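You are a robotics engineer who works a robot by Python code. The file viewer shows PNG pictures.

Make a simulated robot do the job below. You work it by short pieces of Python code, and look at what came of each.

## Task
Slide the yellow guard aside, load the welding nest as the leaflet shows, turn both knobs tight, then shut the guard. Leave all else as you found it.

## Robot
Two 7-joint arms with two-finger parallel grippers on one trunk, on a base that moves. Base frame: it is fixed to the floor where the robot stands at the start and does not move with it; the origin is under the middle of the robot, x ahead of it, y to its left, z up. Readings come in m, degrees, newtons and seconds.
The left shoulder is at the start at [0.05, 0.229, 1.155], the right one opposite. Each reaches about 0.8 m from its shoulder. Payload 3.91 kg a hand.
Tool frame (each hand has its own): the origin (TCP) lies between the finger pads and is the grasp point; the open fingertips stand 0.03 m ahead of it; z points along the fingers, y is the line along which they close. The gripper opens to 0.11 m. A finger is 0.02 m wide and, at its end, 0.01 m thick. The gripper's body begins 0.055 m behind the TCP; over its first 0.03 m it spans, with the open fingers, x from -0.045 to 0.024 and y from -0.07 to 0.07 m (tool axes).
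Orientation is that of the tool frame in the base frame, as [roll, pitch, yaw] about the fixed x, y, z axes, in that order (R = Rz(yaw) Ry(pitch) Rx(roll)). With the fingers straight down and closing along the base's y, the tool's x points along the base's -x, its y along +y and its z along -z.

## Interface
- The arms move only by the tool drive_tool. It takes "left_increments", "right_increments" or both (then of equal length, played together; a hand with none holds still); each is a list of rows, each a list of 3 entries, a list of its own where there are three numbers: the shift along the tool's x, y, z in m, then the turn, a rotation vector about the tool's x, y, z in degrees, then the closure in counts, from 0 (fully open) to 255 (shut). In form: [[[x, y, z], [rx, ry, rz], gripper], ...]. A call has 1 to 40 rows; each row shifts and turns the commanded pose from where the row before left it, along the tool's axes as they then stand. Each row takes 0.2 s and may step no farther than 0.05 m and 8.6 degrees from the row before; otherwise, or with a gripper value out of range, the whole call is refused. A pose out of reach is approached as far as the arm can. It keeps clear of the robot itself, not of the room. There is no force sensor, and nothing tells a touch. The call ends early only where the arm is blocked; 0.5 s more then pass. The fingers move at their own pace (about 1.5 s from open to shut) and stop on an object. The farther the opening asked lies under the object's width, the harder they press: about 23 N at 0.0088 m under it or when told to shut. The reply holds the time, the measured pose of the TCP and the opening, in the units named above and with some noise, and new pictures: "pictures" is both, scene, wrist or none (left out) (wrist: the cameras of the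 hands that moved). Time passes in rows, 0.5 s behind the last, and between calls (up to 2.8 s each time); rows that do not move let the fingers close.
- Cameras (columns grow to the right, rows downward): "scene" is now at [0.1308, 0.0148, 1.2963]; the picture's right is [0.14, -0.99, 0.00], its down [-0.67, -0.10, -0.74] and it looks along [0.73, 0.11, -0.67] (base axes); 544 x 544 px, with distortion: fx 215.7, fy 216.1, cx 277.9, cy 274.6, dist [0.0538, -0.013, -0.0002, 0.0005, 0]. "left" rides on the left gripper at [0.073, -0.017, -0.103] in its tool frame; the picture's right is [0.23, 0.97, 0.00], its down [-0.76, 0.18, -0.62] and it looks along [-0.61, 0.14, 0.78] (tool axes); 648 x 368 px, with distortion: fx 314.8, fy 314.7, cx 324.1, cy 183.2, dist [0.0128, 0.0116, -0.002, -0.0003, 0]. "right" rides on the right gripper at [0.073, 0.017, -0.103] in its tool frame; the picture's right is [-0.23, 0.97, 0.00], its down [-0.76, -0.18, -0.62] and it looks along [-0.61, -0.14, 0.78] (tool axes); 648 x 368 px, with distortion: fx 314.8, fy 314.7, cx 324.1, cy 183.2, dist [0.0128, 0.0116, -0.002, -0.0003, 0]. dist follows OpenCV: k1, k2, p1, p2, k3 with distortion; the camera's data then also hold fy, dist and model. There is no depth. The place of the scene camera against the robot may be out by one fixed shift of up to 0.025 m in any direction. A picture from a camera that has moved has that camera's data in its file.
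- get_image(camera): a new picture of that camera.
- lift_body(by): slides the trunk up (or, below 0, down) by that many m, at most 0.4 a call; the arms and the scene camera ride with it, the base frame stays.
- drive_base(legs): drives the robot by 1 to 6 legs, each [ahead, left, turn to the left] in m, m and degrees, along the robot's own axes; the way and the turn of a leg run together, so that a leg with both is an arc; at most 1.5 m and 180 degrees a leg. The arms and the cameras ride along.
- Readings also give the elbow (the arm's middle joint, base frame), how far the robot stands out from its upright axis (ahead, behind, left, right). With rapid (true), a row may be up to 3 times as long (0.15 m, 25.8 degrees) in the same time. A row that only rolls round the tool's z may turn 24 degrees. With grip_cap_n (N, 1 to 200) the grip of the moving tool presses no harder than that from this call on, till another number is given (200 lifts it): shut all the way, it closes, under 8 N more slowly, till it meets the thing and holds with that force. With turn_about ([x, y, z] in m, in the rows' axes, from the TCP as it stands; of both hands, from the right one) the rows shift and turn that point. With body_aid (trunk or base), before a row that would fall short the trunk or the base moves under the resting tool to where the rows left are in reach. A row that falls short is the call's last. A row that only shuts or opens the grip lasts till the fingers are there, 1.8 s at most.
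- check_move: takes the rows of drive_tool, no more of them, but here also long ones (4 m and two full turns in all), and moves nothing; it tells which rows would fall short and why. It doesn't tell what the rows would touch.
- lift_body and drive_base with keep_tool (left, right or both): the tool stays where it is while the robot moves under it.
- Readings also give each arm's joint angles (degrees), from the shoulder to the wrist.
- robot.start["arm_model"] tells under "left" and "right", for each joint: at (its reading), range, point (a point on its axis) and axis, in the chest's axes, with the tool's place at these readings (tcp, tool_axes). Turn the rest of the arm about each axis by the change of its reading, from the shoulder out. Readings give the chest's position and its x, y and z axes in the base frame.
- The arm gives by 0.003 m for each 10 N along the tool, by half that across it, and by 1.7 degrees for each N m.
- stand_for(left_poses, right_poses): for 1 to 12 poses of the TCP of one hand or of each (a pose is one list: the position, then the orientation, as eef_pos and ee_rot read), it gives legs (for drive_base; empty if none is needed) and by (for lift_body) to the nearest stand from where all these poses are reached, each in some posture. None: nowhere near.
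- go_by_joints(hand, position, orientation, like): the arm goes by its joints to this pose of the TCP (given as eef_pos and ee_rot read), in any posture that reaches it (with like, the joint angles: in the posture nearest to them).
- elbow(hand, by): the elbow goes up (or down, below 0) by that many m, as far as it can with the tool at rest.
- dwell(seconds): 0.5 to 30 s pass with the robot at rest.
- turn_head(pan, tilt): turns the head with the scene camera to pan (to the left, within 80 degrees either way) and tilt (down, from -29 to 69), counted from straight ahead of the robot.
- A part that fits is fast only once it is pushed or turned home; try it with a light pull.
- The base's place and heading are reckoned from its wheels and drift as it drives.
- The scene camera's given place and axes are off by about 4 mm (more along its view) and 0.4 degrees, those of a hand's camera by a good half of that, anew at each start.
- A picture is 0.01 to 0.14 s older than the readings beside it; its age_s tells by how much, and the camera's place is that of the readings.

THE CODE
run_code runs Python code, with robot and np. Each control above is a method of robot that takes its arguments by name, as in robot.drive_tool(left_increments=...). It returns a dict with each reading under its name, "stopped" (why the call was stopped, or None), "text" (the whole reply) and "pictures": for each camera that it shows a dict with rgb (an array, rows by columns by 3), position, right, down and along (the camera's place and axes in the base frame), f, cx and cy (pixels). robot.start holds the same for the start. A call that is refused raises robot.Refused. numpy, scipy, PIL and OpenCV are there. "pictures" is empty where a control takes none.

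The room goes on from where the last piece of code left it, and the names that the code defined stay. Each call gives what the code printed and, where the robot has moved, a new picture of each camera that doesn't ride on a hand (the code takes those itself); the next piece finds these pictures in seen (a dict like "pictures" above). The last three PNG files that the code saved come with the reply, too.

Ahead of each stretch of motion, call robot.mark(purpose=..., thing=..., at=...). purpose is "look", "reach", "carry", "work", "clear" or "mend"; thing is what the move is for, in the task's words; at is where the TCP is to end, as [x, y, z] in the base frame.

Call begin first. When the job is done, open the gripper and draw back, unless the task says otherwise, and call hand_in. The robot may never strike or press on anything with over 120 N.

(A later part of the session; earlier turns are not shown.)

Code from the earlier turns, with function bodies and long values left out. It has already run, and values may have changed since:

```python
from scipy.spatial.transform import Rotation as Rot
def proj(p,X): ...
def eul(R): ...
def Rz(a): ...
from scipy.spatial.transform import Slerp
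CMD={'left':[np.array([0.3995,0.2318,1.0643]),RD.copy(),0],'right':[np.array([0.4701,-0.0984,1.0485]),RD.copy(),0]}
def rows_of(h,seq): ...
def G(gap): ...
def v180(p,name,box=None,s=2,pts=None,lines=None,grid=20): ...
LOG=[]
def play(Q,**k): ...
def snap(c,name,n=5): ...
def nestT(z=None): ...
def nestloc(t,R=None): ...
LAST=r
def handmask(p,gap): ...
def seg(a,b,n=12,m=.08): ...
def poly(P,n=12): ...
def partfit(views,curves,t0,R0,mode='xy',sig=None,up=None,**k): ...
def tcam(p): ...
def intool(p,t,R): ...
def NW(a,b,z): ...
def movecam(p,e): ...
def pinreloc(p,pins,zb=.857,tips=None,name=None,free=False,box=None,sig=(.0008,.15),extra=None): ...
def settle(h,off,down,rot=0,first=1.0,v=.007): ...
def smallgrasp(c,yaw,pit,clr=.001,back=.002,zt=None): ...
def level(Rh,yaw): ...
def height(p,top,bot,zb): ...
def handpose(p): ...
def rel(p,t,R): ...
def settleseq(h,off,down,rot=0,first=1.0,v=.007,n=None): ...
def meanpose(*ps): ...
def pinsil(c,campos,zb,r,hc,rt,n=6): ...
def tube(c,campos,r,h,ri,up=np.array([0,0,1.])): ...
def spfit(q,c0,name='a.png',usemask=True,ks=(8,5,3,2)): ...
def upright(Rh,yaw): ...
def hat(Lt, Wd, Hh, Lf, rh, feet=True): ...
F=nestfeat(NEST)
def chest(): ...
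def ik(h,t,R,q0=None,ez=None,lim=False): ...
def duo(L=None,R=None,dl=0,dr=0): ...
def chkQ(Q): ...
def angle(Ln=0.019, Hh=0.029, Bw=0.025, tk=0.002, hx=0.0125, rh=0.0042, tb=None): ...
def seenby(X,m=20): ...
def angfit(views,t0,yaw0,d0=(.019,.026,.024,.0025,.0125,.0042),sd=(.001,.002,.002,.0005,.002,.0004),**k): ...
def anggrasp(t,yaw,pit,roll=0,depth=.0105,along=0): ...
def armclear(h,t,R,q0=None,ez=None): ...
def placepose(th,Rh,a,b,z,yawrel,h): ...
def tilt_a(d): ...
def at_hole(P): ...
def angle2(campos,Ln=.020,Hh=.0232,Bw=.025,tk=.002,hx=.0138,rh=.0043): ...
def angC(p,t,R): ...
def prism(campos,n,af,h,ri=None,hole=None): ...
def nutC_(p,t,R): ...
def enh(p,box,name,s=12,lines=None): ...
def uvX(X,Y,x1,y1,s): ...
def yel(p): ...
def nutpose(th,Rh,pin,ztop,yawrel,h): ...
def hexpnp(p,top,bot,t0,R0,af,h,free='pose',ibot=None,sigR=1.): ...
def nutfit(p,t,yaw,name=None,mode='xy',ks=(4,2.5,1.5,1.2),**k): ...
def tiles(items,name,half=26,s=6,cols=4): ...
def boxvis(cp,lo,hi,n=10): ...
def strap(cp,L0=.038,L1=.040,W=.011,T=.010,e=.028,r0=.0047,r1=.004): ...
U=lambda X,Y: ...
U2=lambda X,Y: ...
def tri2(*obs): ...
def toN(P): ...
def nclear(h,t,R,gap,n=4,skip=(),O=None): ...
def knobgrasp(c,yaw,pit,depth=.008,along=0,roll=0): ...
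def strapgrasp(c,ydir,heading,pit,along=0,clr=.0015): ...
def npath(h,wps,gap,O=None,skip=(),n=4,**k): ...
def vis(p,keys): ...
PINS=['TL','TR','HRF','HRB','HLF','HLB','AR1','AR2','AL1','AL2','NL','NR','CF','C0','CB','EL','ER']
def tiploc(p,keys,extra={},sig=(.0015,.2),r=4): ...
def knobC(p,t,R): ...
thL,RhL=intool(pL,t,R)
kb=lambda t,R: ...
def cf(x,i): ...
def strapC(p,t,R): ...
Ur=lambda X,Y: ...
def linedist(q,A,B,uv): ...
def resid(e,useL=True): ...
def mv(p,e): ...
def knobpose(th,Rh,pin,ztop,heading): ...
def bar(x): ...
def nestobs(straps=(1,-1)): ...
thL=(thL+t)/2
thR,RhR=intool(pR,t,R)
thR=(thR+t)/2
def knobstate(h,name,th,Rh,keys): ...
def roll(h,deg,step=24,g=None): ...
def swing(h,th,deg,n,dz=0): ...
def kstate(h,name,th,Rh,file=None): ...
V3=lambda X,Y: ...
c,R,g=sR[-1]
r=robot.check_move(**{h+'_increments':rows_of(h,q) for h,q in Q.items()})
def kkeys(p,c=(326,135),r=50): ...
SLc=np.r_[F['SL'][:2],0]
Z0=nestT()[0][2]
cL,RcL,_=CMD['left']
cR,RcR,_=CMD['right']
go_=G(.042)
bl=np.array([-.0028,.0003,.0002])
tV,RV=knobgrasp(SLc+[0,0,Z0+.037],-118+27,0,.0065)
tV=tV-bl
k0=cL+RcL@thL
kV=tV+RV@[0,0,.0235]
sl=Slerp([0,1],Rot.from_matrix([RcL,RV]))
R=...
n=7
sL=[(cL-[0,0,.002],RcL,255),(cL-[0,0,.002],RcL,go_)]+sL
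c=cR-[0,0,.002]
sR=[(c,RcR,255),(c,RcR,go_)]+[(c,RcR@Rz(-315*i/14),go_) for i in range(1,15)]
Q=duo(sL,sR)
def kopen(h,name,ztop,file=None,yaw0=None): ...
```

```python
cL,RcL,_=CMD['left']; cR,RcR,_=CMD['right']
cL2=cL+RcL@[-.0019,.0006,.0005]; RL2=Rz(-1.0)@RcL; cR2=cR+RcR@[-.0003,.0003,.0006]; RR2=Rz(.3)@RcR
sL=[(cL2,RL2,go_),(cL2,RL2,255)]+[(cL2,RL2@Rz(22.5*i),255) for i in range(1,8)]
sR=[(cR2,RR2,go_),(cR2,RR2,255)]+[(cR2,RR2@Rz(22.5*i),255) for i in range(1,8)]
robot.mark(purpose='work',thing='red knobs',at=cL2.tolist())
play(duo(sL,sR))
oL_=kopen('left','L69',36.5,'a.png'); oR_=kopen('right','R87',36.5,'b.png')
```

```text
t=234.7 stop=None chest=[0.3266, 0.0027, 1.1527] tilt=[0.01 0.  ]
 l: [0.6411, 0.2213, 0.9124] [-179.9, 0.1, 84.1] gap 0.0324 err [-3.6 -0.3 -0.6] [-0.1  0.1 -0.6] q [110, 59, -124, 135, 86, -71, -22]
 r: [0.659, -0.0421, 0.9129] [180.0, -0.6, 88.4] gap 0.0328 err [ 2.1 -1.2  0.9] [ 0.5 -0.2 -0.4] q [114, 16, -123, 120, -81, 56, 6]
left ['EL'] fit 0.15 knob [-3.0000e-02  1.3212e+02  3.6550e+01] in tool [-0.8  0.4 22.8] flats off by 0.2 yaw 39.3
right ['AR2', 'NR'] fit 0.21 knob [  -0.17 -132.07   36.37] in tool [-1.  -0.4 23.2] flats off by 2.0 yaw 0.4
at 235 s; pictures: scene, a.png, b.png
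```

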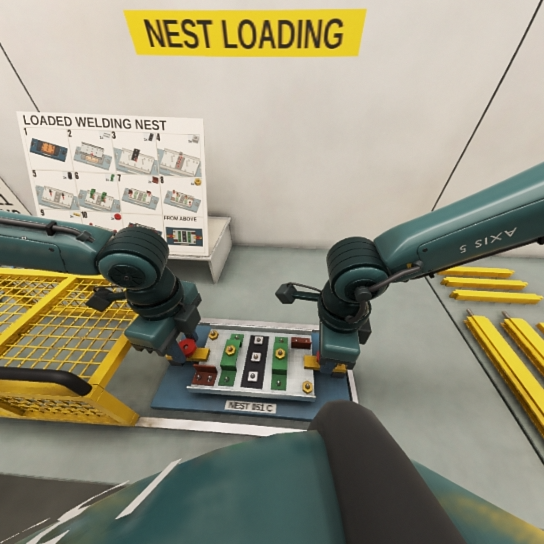

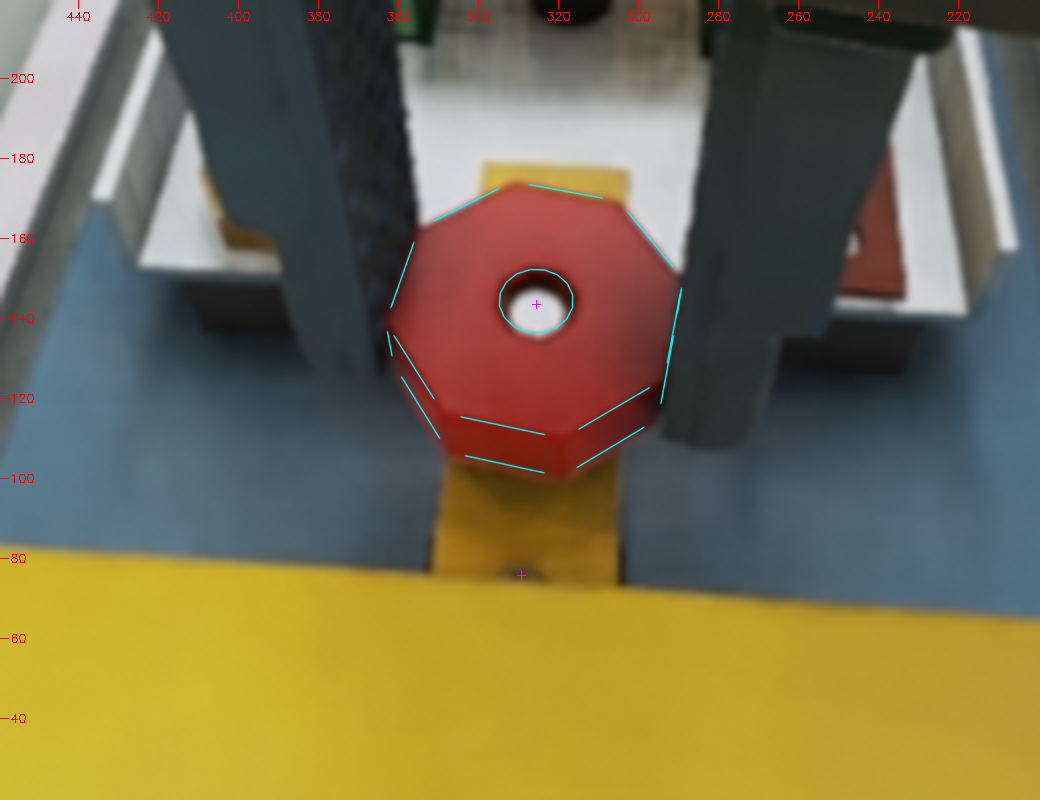

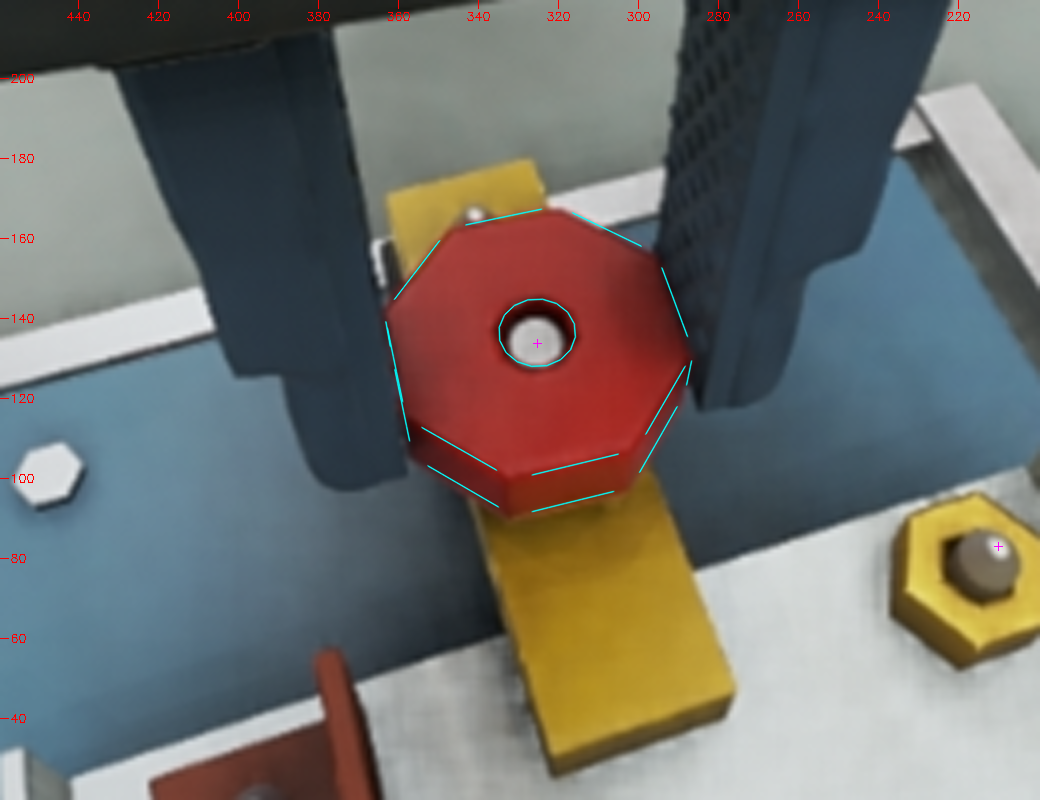

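```python
TURN={'left':261.5,'right':474.5}
play(duo(roll('left',135,step=22.5),roll('right',157.5,step=22.5))); TURN['left']+=135; TURN['right']+=157.5
def studgap(q,t,R,file=None):
    """how far the stud's top lies under the knob's top, from its place in the bore"""
    u,v=proj(q,t)[0]; g=q['rgb'].astype(float).min(2); x0,y0=int(u)-12,int(v)-14; w=g[y0:y0+28,x0:x0+25]; m=w>(np.percentile(w,95)+np.median(w))/2
    ys,xs=np.nonzero(m); col=w[:,int(round(xs.mean()))-1:int(round(xs.mean()))+2].mean(1); th_=(np.percentile(w,95)+col[-8:].min())/2
    i=np.nonzero(col>th_)[0].max(); ve=y0+i+(col[i]-th_)/(col[i]-col[min(i+1,27)]+1e-6)
    f=-np.array(q['down'])*-1; f=np.r_[(t-np.array(q['position']))[:2],0]; f/=np.linalg.norm(f)
    zs=np.arange(-.006,.006,.00005); d=[abs(proj(q,t+f*.0032+[0,0,z])[0][1]-ve) for z in zs]; return round(-zs[np.argmin(d)]*1000,2)
oL_=kopen('left','L70',36,'a.png'); oR_=kopen('right','R88',36,'b.png'); print(TURN,studgap(*oL_[:3]),studgap(*oR_[:3]))
```

```text
t=236.8 stop=None chest=[0.3267, 0.0018, 1.1552] tilt=[ 0.02 -0.01]
 l: [0.6411, 0.2212, 0.9119] [179.8, 0.0, -51.0] gap 0.0324 err [-3.6 -0.4 -1.1] [-0.1  0.2 -0.7] q [112, 58, -127, 135, 86, -69, -157]
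 r: [0.6595, -0.0411, 0.912] [-179.9, 0.1, -68.7] gap 0.0328 err [ 2.6 -0.2  0. ] [ 0.1 -0.2 -0. ] q [124, 7, -134, 120, -70, 42, 159]
left ['HLF', 'AL1', 'AL2'] fit 0.1 knob [  0.14 132.22  36.43] in tool [-0.4  0.4 22.3] flats off by -1.2 yaw 37.8
right ['ER'] fit 0.21 knob [   0.8  -129.74   36.04] in tool [-0.7 -0.4 22.6] flats off by 0.8 yaw 22.1
{'left': 396.5, 'right': 632.0} 2.6 1.7
at 237 s; pictures: scene, a.png, b.png
```

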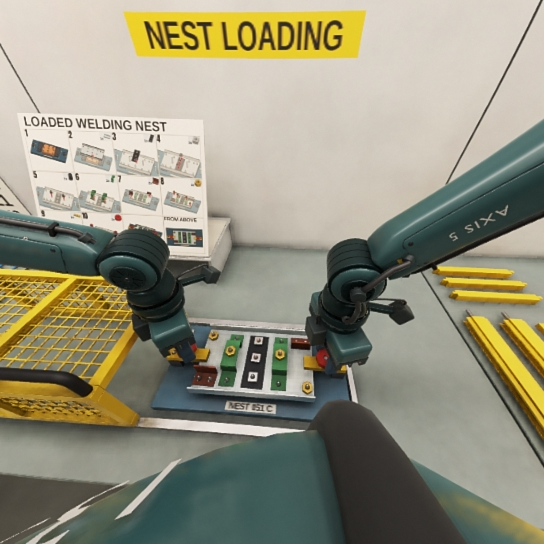

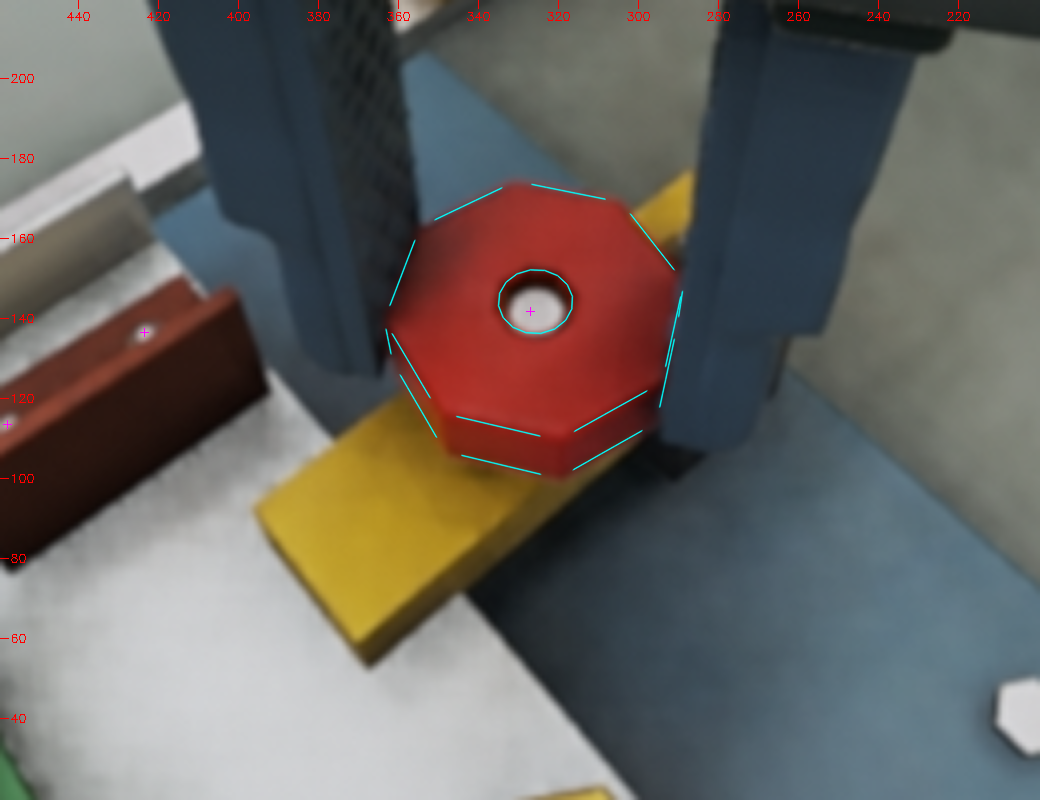

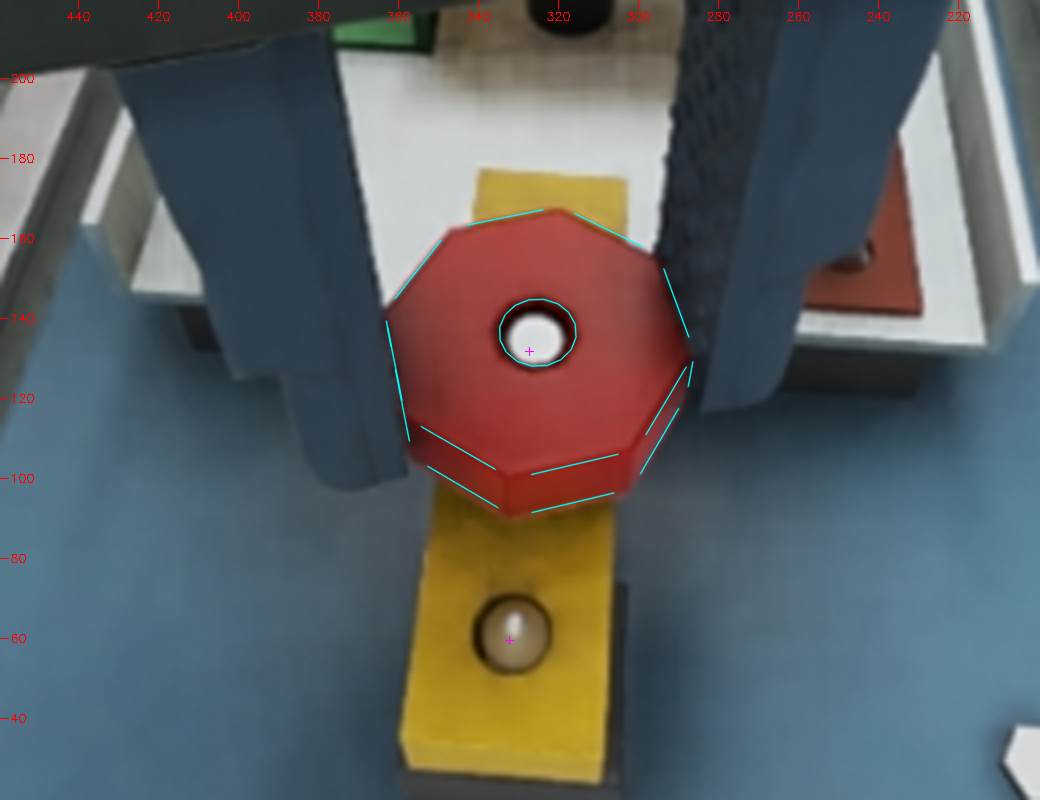

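```python
for a,b,r0,r1 in LOG[-10:]:
    for h in a:
        print(h, a[h][0].round(4), '->', b[h][0].round(4), round(eul(b[h][1])[2],1), round(b[h][2]), end=' | ')
    print()
print(LAST['text'])
oL=kopen('left','L71',36.4,'a.png'); print(studgap(*oL[:3]))
oR=kopen('right','R89',36.0,'b.png'); print(studgap(*oR[:3]))
```

```text
left [0.6596 0.2166 0.9296] -> [0.6599 0.2153 0.9196] 166.2 255 | right [ 0.7006 -0.0603  0.915 ] -> [ 0.7001 -0.0588  0.8727] -157.3 255 | 
left [0.6599 0.2153 0.9196] -> [0.6597 0.2153 0.9136] 166.2 255 | right [ 0.7001 -0.0588  0.8727] -> [ 0.6569 -0.0413  0.9311] -112.0 255 | 
left [0.6597 0.2153 0.9136] -> [0.6594 0.2153 0.9086] 166.2 255 | right [ 0.6569 -0.0413  0.9311] -> [ 0.6571 -0.0417  0.9176] -112.0 255 | 
left [0.6594 0.2153 0.9086] -> [0.6594 0.2149 0.9044] 166.2 255 | right [ 0.6571 -0.0417  0.9176] -> [ 0.657  -0.0413  0.9071] -112.0 255 | 
right [ 0.657  -0.0413  0.9071] -> [ 0.657  -0.0413  0.9071] 156.0 255 | 
left [0.6594 0.2149 0.9044] -> [0.6367 0.2057 0.9054] 62.2 255 | right [ 0.657  -0.0413  0.9071] -> [ 0.657  -0.0413  0.9071] 39.0 255 | 
left [0.6367 0.2057 0.9054] -> [0.6367 0.2057 0.9116] 62.2 255 | right [ 0.657  -0.0413  0.9071] -> [ 0.657  -0.0413  0.9146] -69.0 255 | 
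left [0.6367 0.2057 0.9116] -> [0.6444 0.2196 0.9135] -116.8 158 | right [ 0.657  -0.0413  0.9146] -> [ 0.657  -0.0413  0.9126] -114.0 158 | 
left [0.6444 0.2196 0.9135] -> [0.6447 0.2216 0.913 ] 84.7 255 | right [ 0.657  -0.0413  0.9126] -> [ 0.6569 -0.0409  0.912 ] 88.8 255 | 
left [0.6447 0.2216 0.913 ] -> [0.6447 0.2216 0.913 ] -50.3 255 | right [ 0.6569 -0.0409  0.912 ] -> [ 0.6569 -0.0409  0.912 ] -68.7 255 | 
clock: 236.8
left_eef_pos: [0.6411, 0.2212, 0.9119]
left_ee_rot: [179.8, 0.0, -51.0]
left_finger_gap: 0.0324
left_joint angles: [111.7, 57.9, -126.6, 134.7, 85.6, -69.2, -157.2]
left_elbow: [0.5461, 0.4866, 1.2106]
right_eef_pos: [0.6595, -0.0411, 0.912]
right_ee_rot: [-179.9, 0.1, -68.7]
right_finger_gap: 0.0328
right_joint angles: [124.5, 7.2, -134.5, 119.7, -70.4, 42.5, 158.6]
right_elbow: [0.6414, -0.2512, 1.3206]
left joints allow a turn about the tool's z of: [10.0, -330.0]
right joints allow a turn about the tool's z of: [30.0, -330.0]
trunk travel left (down, up): [-0.375, 0.128]
robot x, y, heading: [0.3249, -0.0049, 0.2]
stands out: [0.402, 0.295, 0.55, 0.323]
chest position: [0.3267, 0.0018, 1.1552]
chest axes: [[1.0, 0.0038, -0.0003], [-0.0038, 1.0, 0.0002], [0.0003, -0.0002, 1.0]]
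head pan, tilt: [8.3, 42.4]
left ['HLF', 'AL1', 'AL2'] fit 0.1 knob [  0.15 132.2   36.46] in tool [-0.3  0.4 22.2] flats off by -1.0 yaw 38.1
2.6
right ['ER'] fit 0.2 knob [   0.84 -129.54   35.79] in tool [-0.9 -0.5 22.9] flats off by 0.0 yaw 21.3
1.75
at 237 s; pictures: a.png, b.png
```

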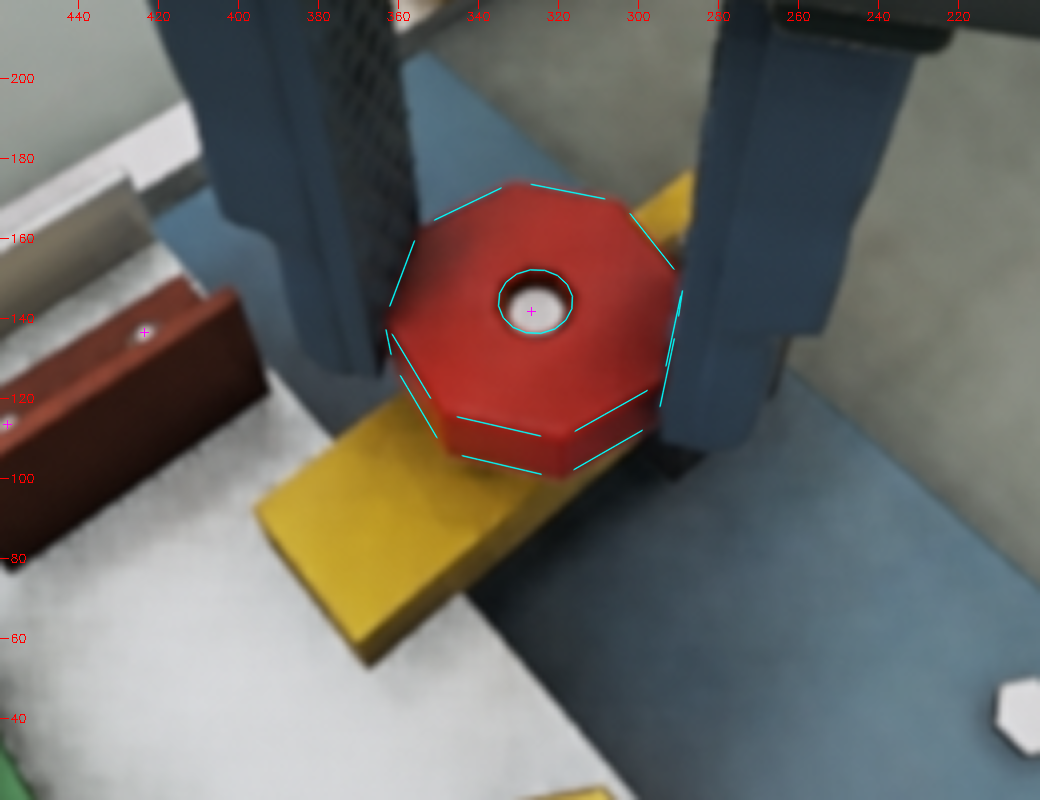

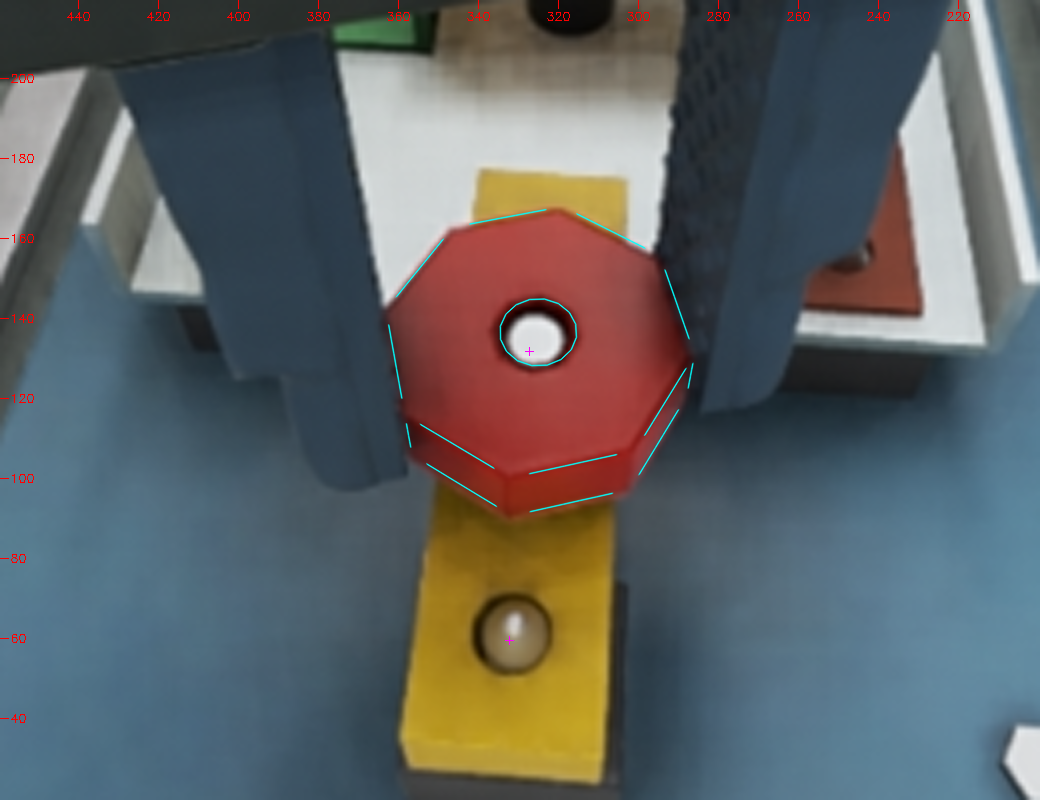

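```python
def back(h,deg=315):
    c,R,g=CMD[h]; return [(c.copy(),R.copy(),go_)]+roll(h,-deg,step=22.5,g=go_)
def stroke(h,deg,dz):
    s=roll(h,deg,step=22.5,g=255); return s
def closerow(h,d=(0,0,0)):
    c,R,g=CMD[h]; return [(c+np.array(d),R.copy(),255)]
def cyc(h,backdeg,fwd,dz=0.,dxy=(0,0)):
    c,R,g=CMD[h]; s=back(h,backdeg); R1=s[-1][1]; c1=c+np.r_[dxy,dz]
    if dz or any(dxy): s.append((c1.copy(),R1.copy(),go_))
    s.append((c1.copy(),R1.copy(),255)); n=int(np.ceil(fwd/22.5-1e-9))
    s+=[(c1.copy(),R1@Rz(fwd*(i+1)/n),255) for i in range(n)]; return s
Q=duo(cyc('left',315,157.5,-.0002),cyc('right',315,157.5,-.0007))
chkQ(Q)
```

```text
24 rows: every row is in reach
at 237 s; pictures: scene
```

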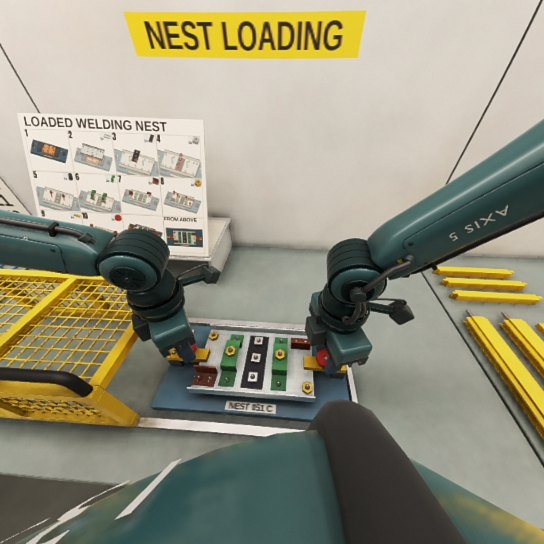

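```python
robot.mark(purpose='work',thing='both knobs',at=CMD['left'][0].round(4).tolist())
r=play(Q); TURN['left']+=157.5; TURN['right']+=157.5
oL=kopen('left','L72',35.9,'a.png'); print(studgap(*oL[:3]))
oR=kopen('right','R90',35.3,'b.png'); print(studgap(*oR[:3]))
```

```text
t=242.9 stop=None chest=[0.3269, 0.0019, 1.1541] tilt=[0.02 0.01]
 l: [0.6424, 0.2218, 0.9117] [-180.0, -0.1, 106.8] gap 0.0324 err [-2.3  0.2 -1.1] [ 0.1  0.  -0.4] q [105, 60, -118, 135, 84, -74, 0]
 r: [0.6601, -0.0402, 0.9129] [179.9, -0.5, 88.7] gap 0.0328 err [3.2 0.7 1.6] [ 0.4 -0.3 -0.1] q [112, 17, -122, 120, -82, 58, 6]
left ['HLF', 'AL1', 'AL2', 'EL'] fit 0.2 knob [  1.77 130.32  30.51] in tool [ 2.  -0.  21.1] flats off by 2.7 yaw 19.5
1.55
right ['AR2', 'NR'] fit 0.21 knob [  -0.16 -132.04   35.51] in tool [-1.9 -0.4 23.4] flats off by 1.5 yaw 0.2
1.6
at 243 s; pictures: scene, a.png, b.png
```

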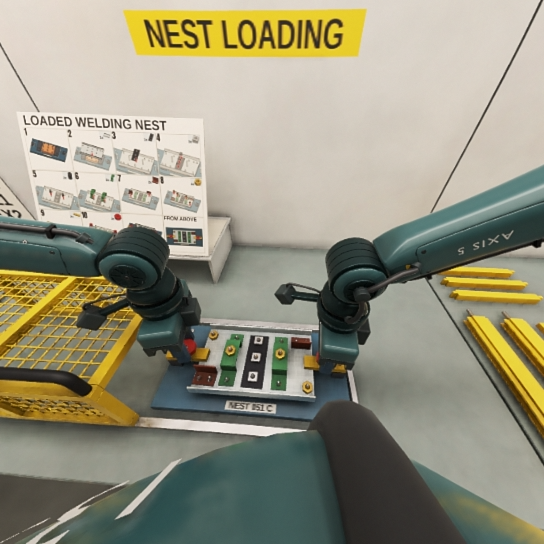

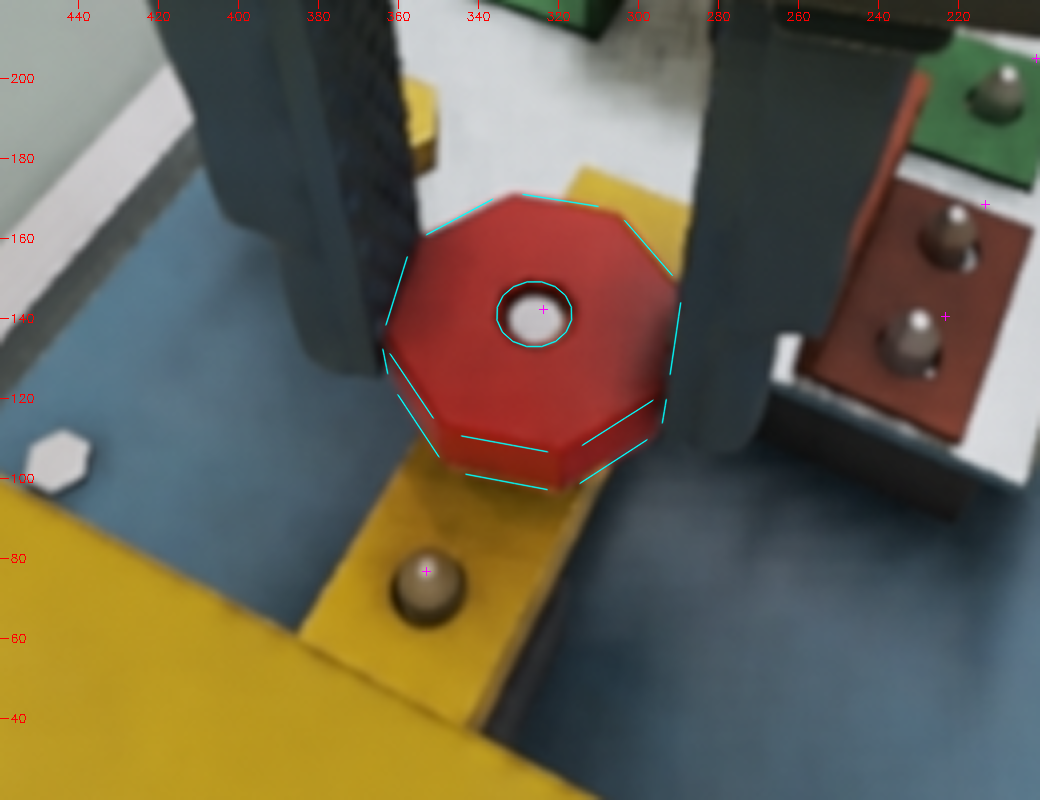

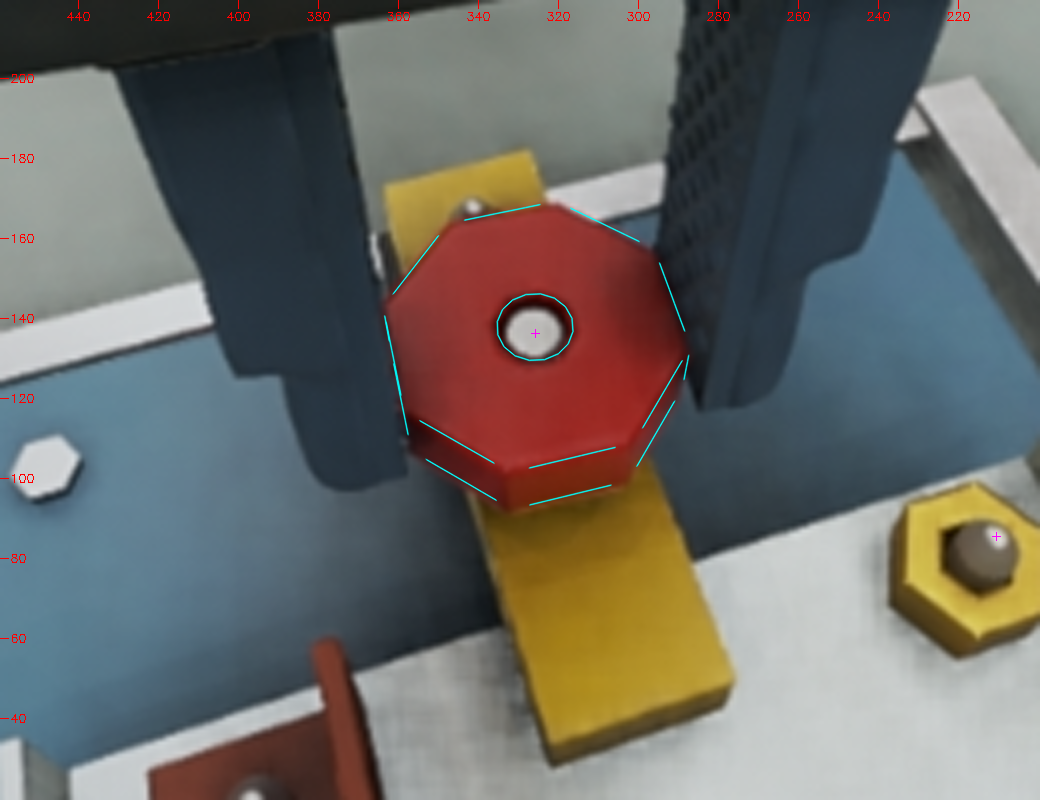

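```python
robot.mark(purpose='work',thing='both knobs',at=CMD['left'][0].round(4).tolist())
r=play(duo(roll('left',157.5,22.5),roll('right',157.5,22.5))); TURN['left']+=157.5; TURN['right']+=157.5
oL=kopen('left','L73',35.4,'a.png'); print(studgap(*oL[:3]))
oR=kopen('right','R91',34.9,'b.png'); print(studgap(*oR[:3])); print(TURN)
```

```text
t=245.2 stop=None chest=[0.3274, 0.0014, 1.1543] tilt=[0.03 0.  ]
 l: [0.642, 0.2217, 0.9123] [179.9, -0.1, -50.6] gap 0.0324 err [-2.7  0.1 -0.5] [-0.1  0.  -0.3] q [108, 59, -122, 135, 85, -72, -157]
 r: [0.6596, -0.0431, 0.9121] [-179.8, 0.0, -69.0] gap 0.0328 err [ 2.7 -2.2  0.8] [ 0.  -0.4 -0.3] q [124, 8, -134, 120, -72, 43, 160]
left ['HLF', 'AL1', 'AL2'] fit 0.13 knob [  0.38 132.29  35.91] in tool [ 0.3  0.3 23.3] flats off by 1.2 yaw 40.6
1.65
right ['ER'] fit 0.23 knob [   0.38 -130.62   35.01] in tool [-1.9 -0.5 23.3] flats off by 0.5 yaw 21.5
0.95
{'left': 711.5, 'right': 947.0}
at 245 s; pictures: scene, a.png, b.png
```

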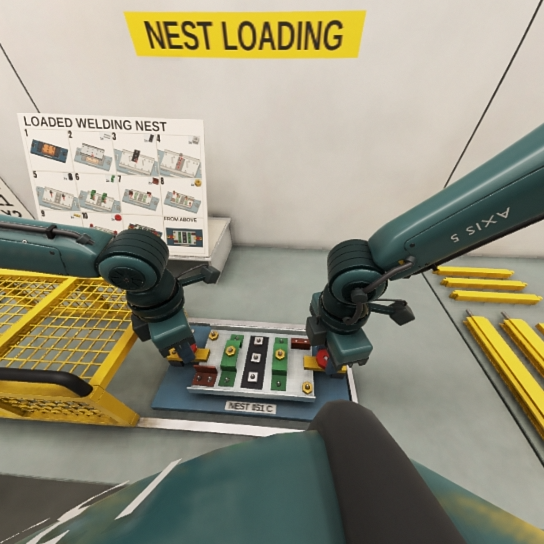

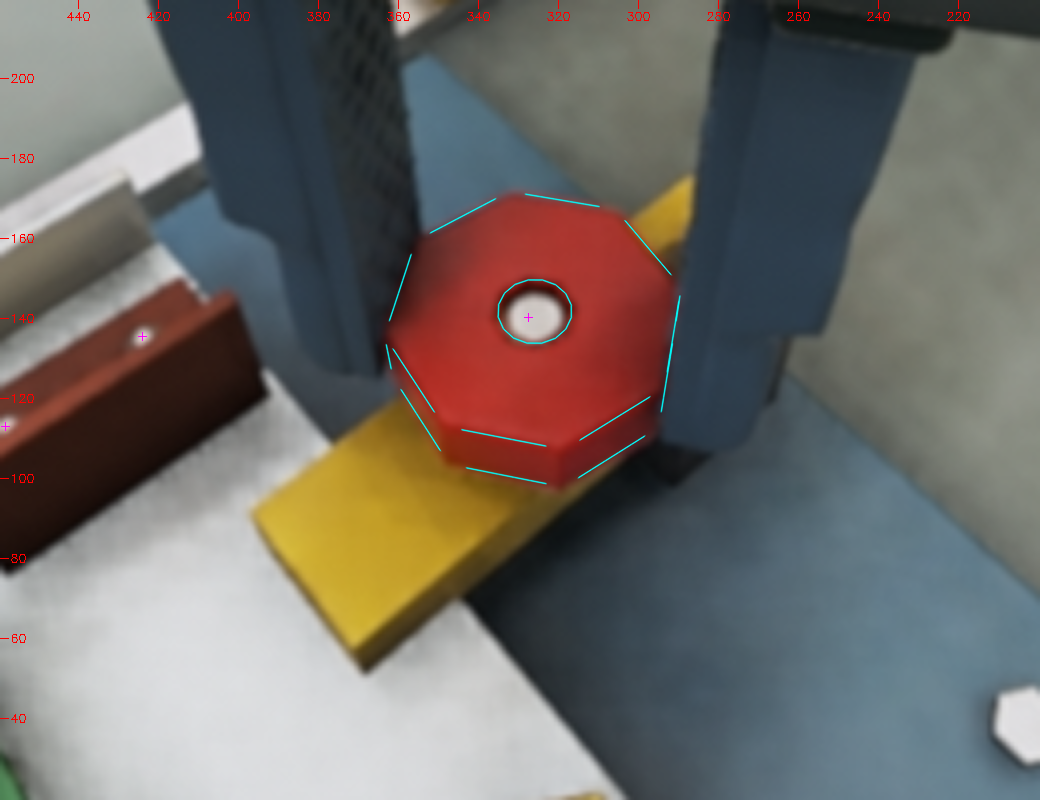

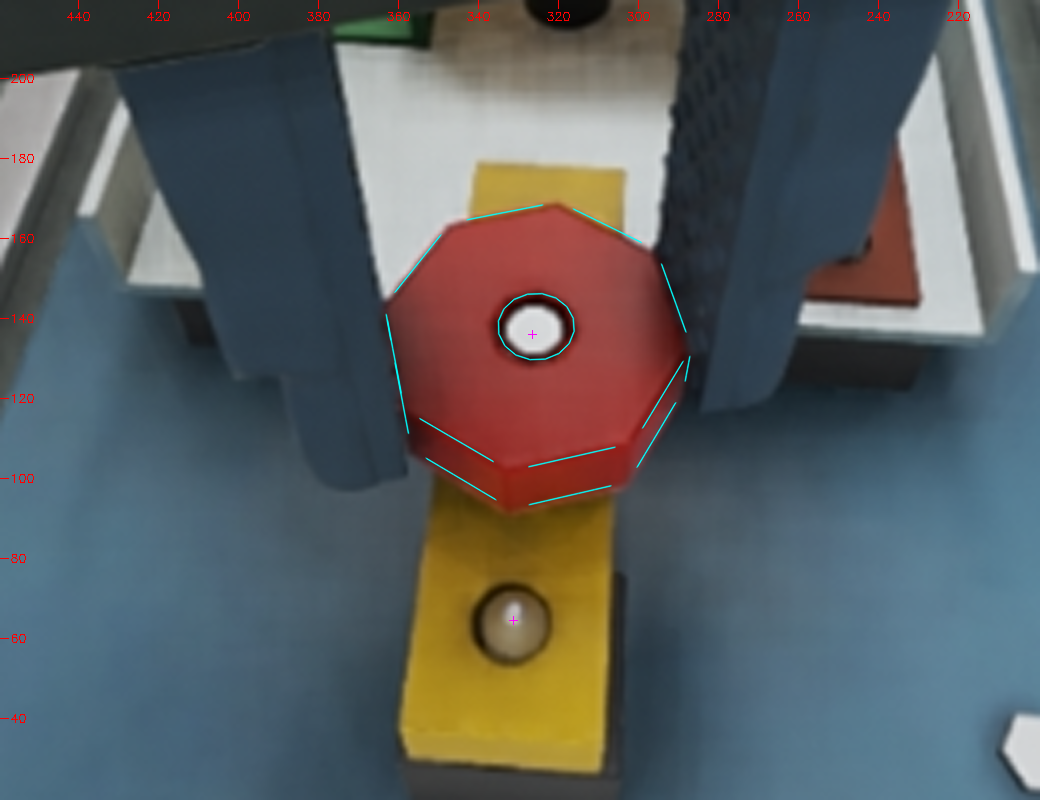

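```python
robot.mark(purpose='work',thing='both knobs',at=CMD['left'][0].round(4).tolist())
r=play(duo(cyc('left',315,157.5,-.0010),cyc('right',315,157.5,-.0012))); TURN['left']+=157.5; TURN['right']+=157.5
oL=kopen('left','L74',35.2,'a.png'); print(studgap(*oL[:3]))
oR=kopen('right','R92',34.6,'b.png'); print(studgap(*oR[:3])); print(TURN)
```

```text
t=251.7 stop=None chest=[0.3265, 0.0015, 1.1571] tilt=[0.04 0.01]
 l: [0.6416, 0.2198, 0.9123] [-179.7, 0.2, 106.6] gap 0.0324 err [-3.1 -1.8  0.5] [-0.3  0.2 -0.6] q [104, 60, -119, 135, 84, -73, 0]
 r: [0.6594, -0.0413, 0.911] [179.8, -0.6, 88.5] gap 0.0328 err [ 2.5 -0.4  0.9] [ 0.5 -0.4 -0.3] q [112, 17, -123, 120, -83, 57, 7]
left ['HLF', 'AL1', 'AL2', 'EL'] fit 0.19 knob [  0.41 131.55  34.52] in tool [ 1.2  0.4 23.6] flats off by -2.6 yaw 13.9
0.8
right ['AR2', 'NR'] fit 0.17 knob [ 7.0000e-02 -1.3174e+02  3.4940e+01] in tool [-1.1 -0.1 22.8] flats off by -1.0 yaw 42.5
0.3
{'left': 869.0, 'right': 1104.5}
at 252 s; pictures: scene, a.png, b.png
```

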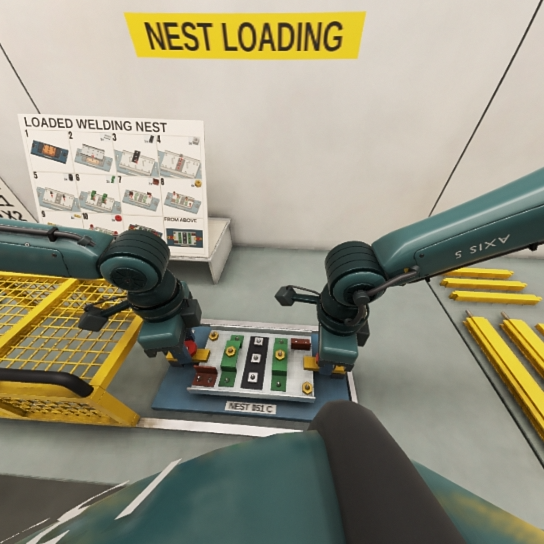

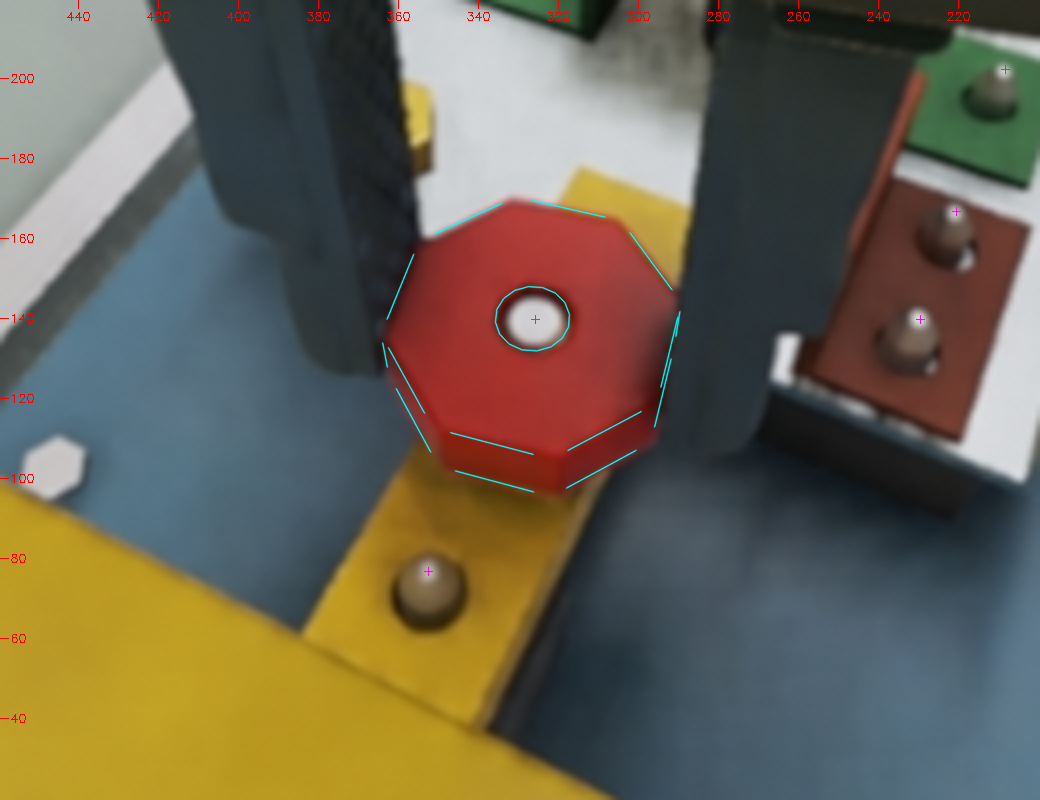

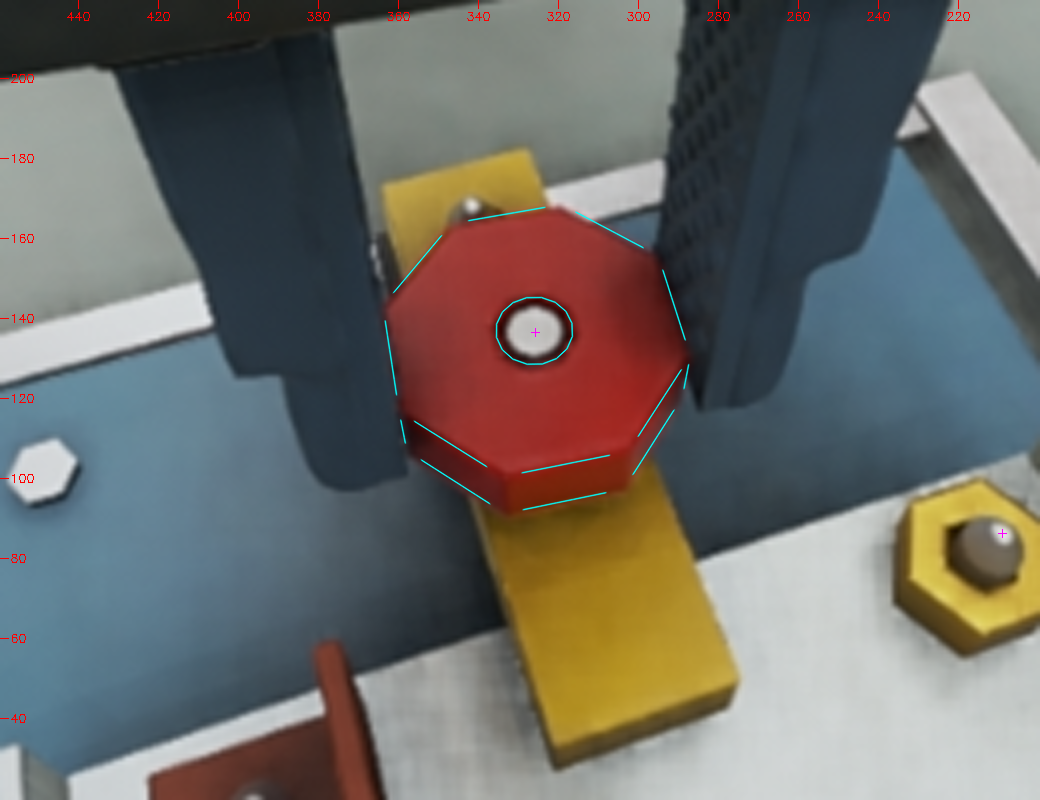

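```python
robot.mark(purpose='work',thing='both knobs',at=CMD['left'][0].round(4).tolist())
r=play(duo(roll('left',157.5,22.5),roll('right',157.5,22.5))); TURN['left']+=157.5; TURN['right']+=157.5
oL=kopen('left','L75',34.7,'a.png'); print(studgap(*oL[:3]))
oR=kopen('right','R93',34.2,'b.png'); print(studgap(*oR[:3])); print(TURN)
```

```text
t=253.6 stop=None chest=[0.3266, 0.0015, 1.1567] tilt=[ 0.02 -0.01]
 l: [0.641, 0.2226, 0.9122] [180.0, 0.1, -50.6] gap 0.0324 err [-3.7  1.   0.4] [ 0.1  0.1 -0.3] q [108, 59, -122, 135, 84, -72, -157]
 r: [0.6594, -0.043, 0.9099] [-179.9, 0.2, -68.9] gap 0.0328 err [ 2.5 -2.1 -0.2] [ 0.2 -0.2 -0.2] q [122, 9, -133, 120, -73, 45, 160]
left ['HLF', 'AL1', 'AL2'] fit 0.13 knob [  0.46 131.95  34.64] in tool [ 0.8  0.3 24. ] flats off by -1.6 yaw 37.8
0.65
right ['ER'] fit 0.19 knob [   0.14 -131.94   34.6 ] in tool [-0.2  0.1 21.9] flats off by -3.6 yaw 17.5
-0.9
{'left': 1026.5, 'right': 1262.0}
at 254 s; pictures: scene, a.png, b.png
```

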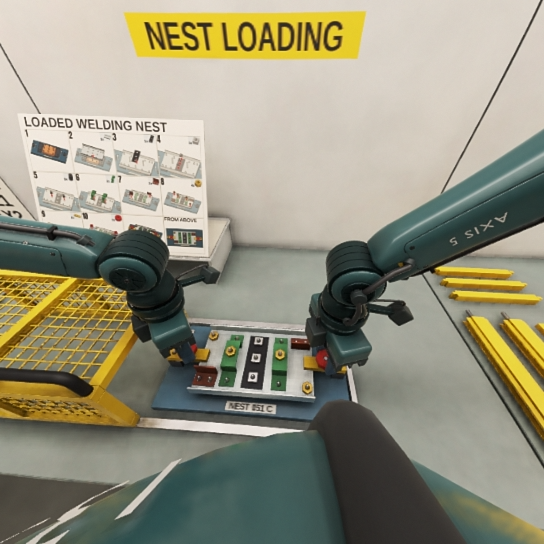

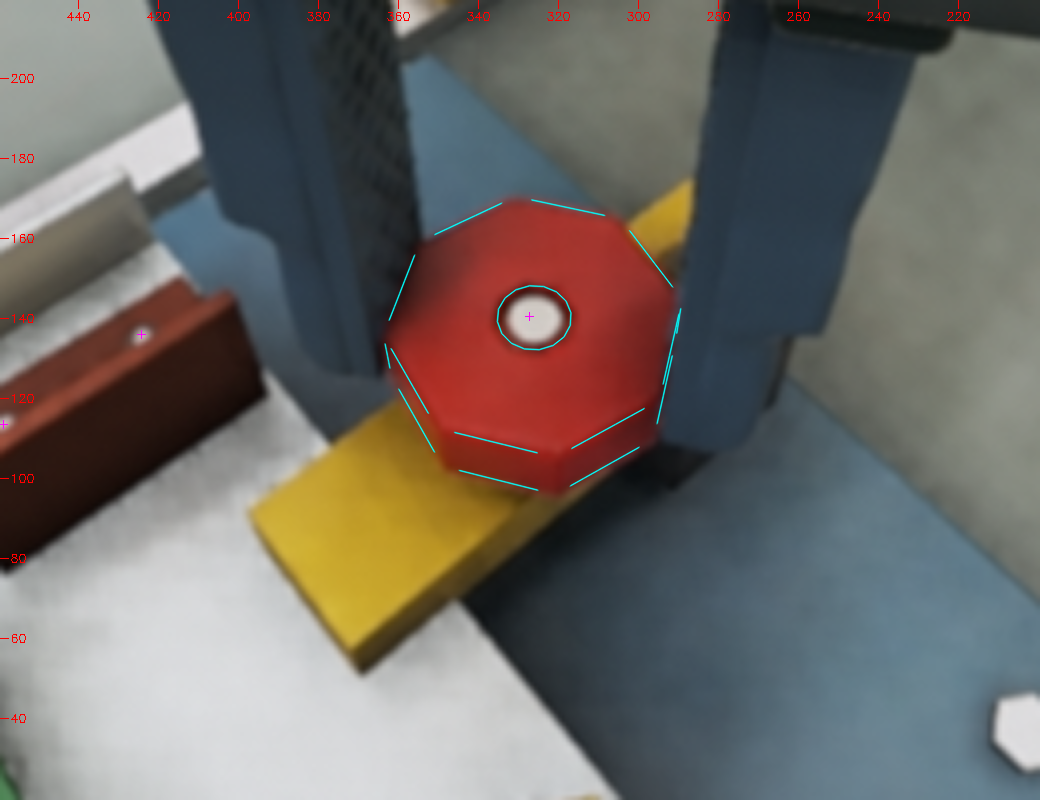

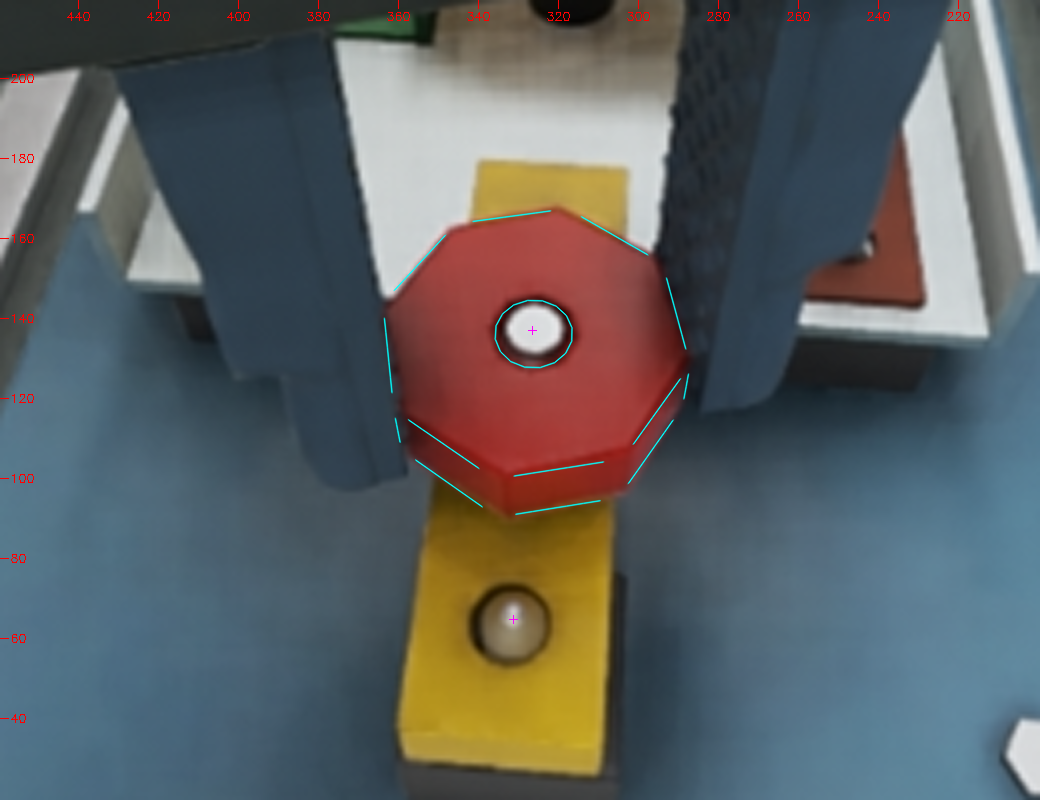

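```python
robot.mark(purpose='work',thing='both knobs',at=CMD['left'][0].round(4).tolist())
r=play(duo(cyc('left',315,157.5,-.0015),cyc('right',315,157.5,-.0006))); TURN['left']+=157.5; TURN['right']+=157.5
oL=kopen('left','L76',34.3,'a.png'); print(studgap(*oL[:3]))
oR=kopen('right','R94',33.9,'b.png'); print(studgap(*oR[:3])); print(TURN)
```

```text
t=259.7 stop=None chest=[0.3273, 0.0003, 1.1533] tilt=[ 0.02 -0.01]
 l: [0.6424, 0.2207, 0.9118] [-179.8, 0.2, 106.5] gap 0.0324 err [-2.3 -0.9  1.5] [-0.2  0.1 -0.7] q [104, 60, -118, 135, 84, -74, 0]
 r: [0.6594, -0.0415, 0.9102] [179.9, -0.6, 88.8] gap 0.0328 err [ 2.5 -0.6  0.7] [ 0.5 -0.3 -0. ] q [111, 17, -122, 120, -83, 58, 6]
left ['HLF', 'AL1', 'AL2', 'EL'] fit 0.17 knob [2.0000e-02 1.3115e+02 3.0950e+01] in tool [ 1.5  0.3 23.3] flats off by -3.5 yaw 13.1
-0.5
right ['AR2', 'NR'] fit 0.16 knob [  -0.19 -131.85   33.34] in tool [-1.2 -0.4 23.5] flats off by 1.2 yaw 44.9
-0.95
{'left': 1184.0, 'right': 1419.5}
at 260 s; pictures: scene, a.png, b.png
```

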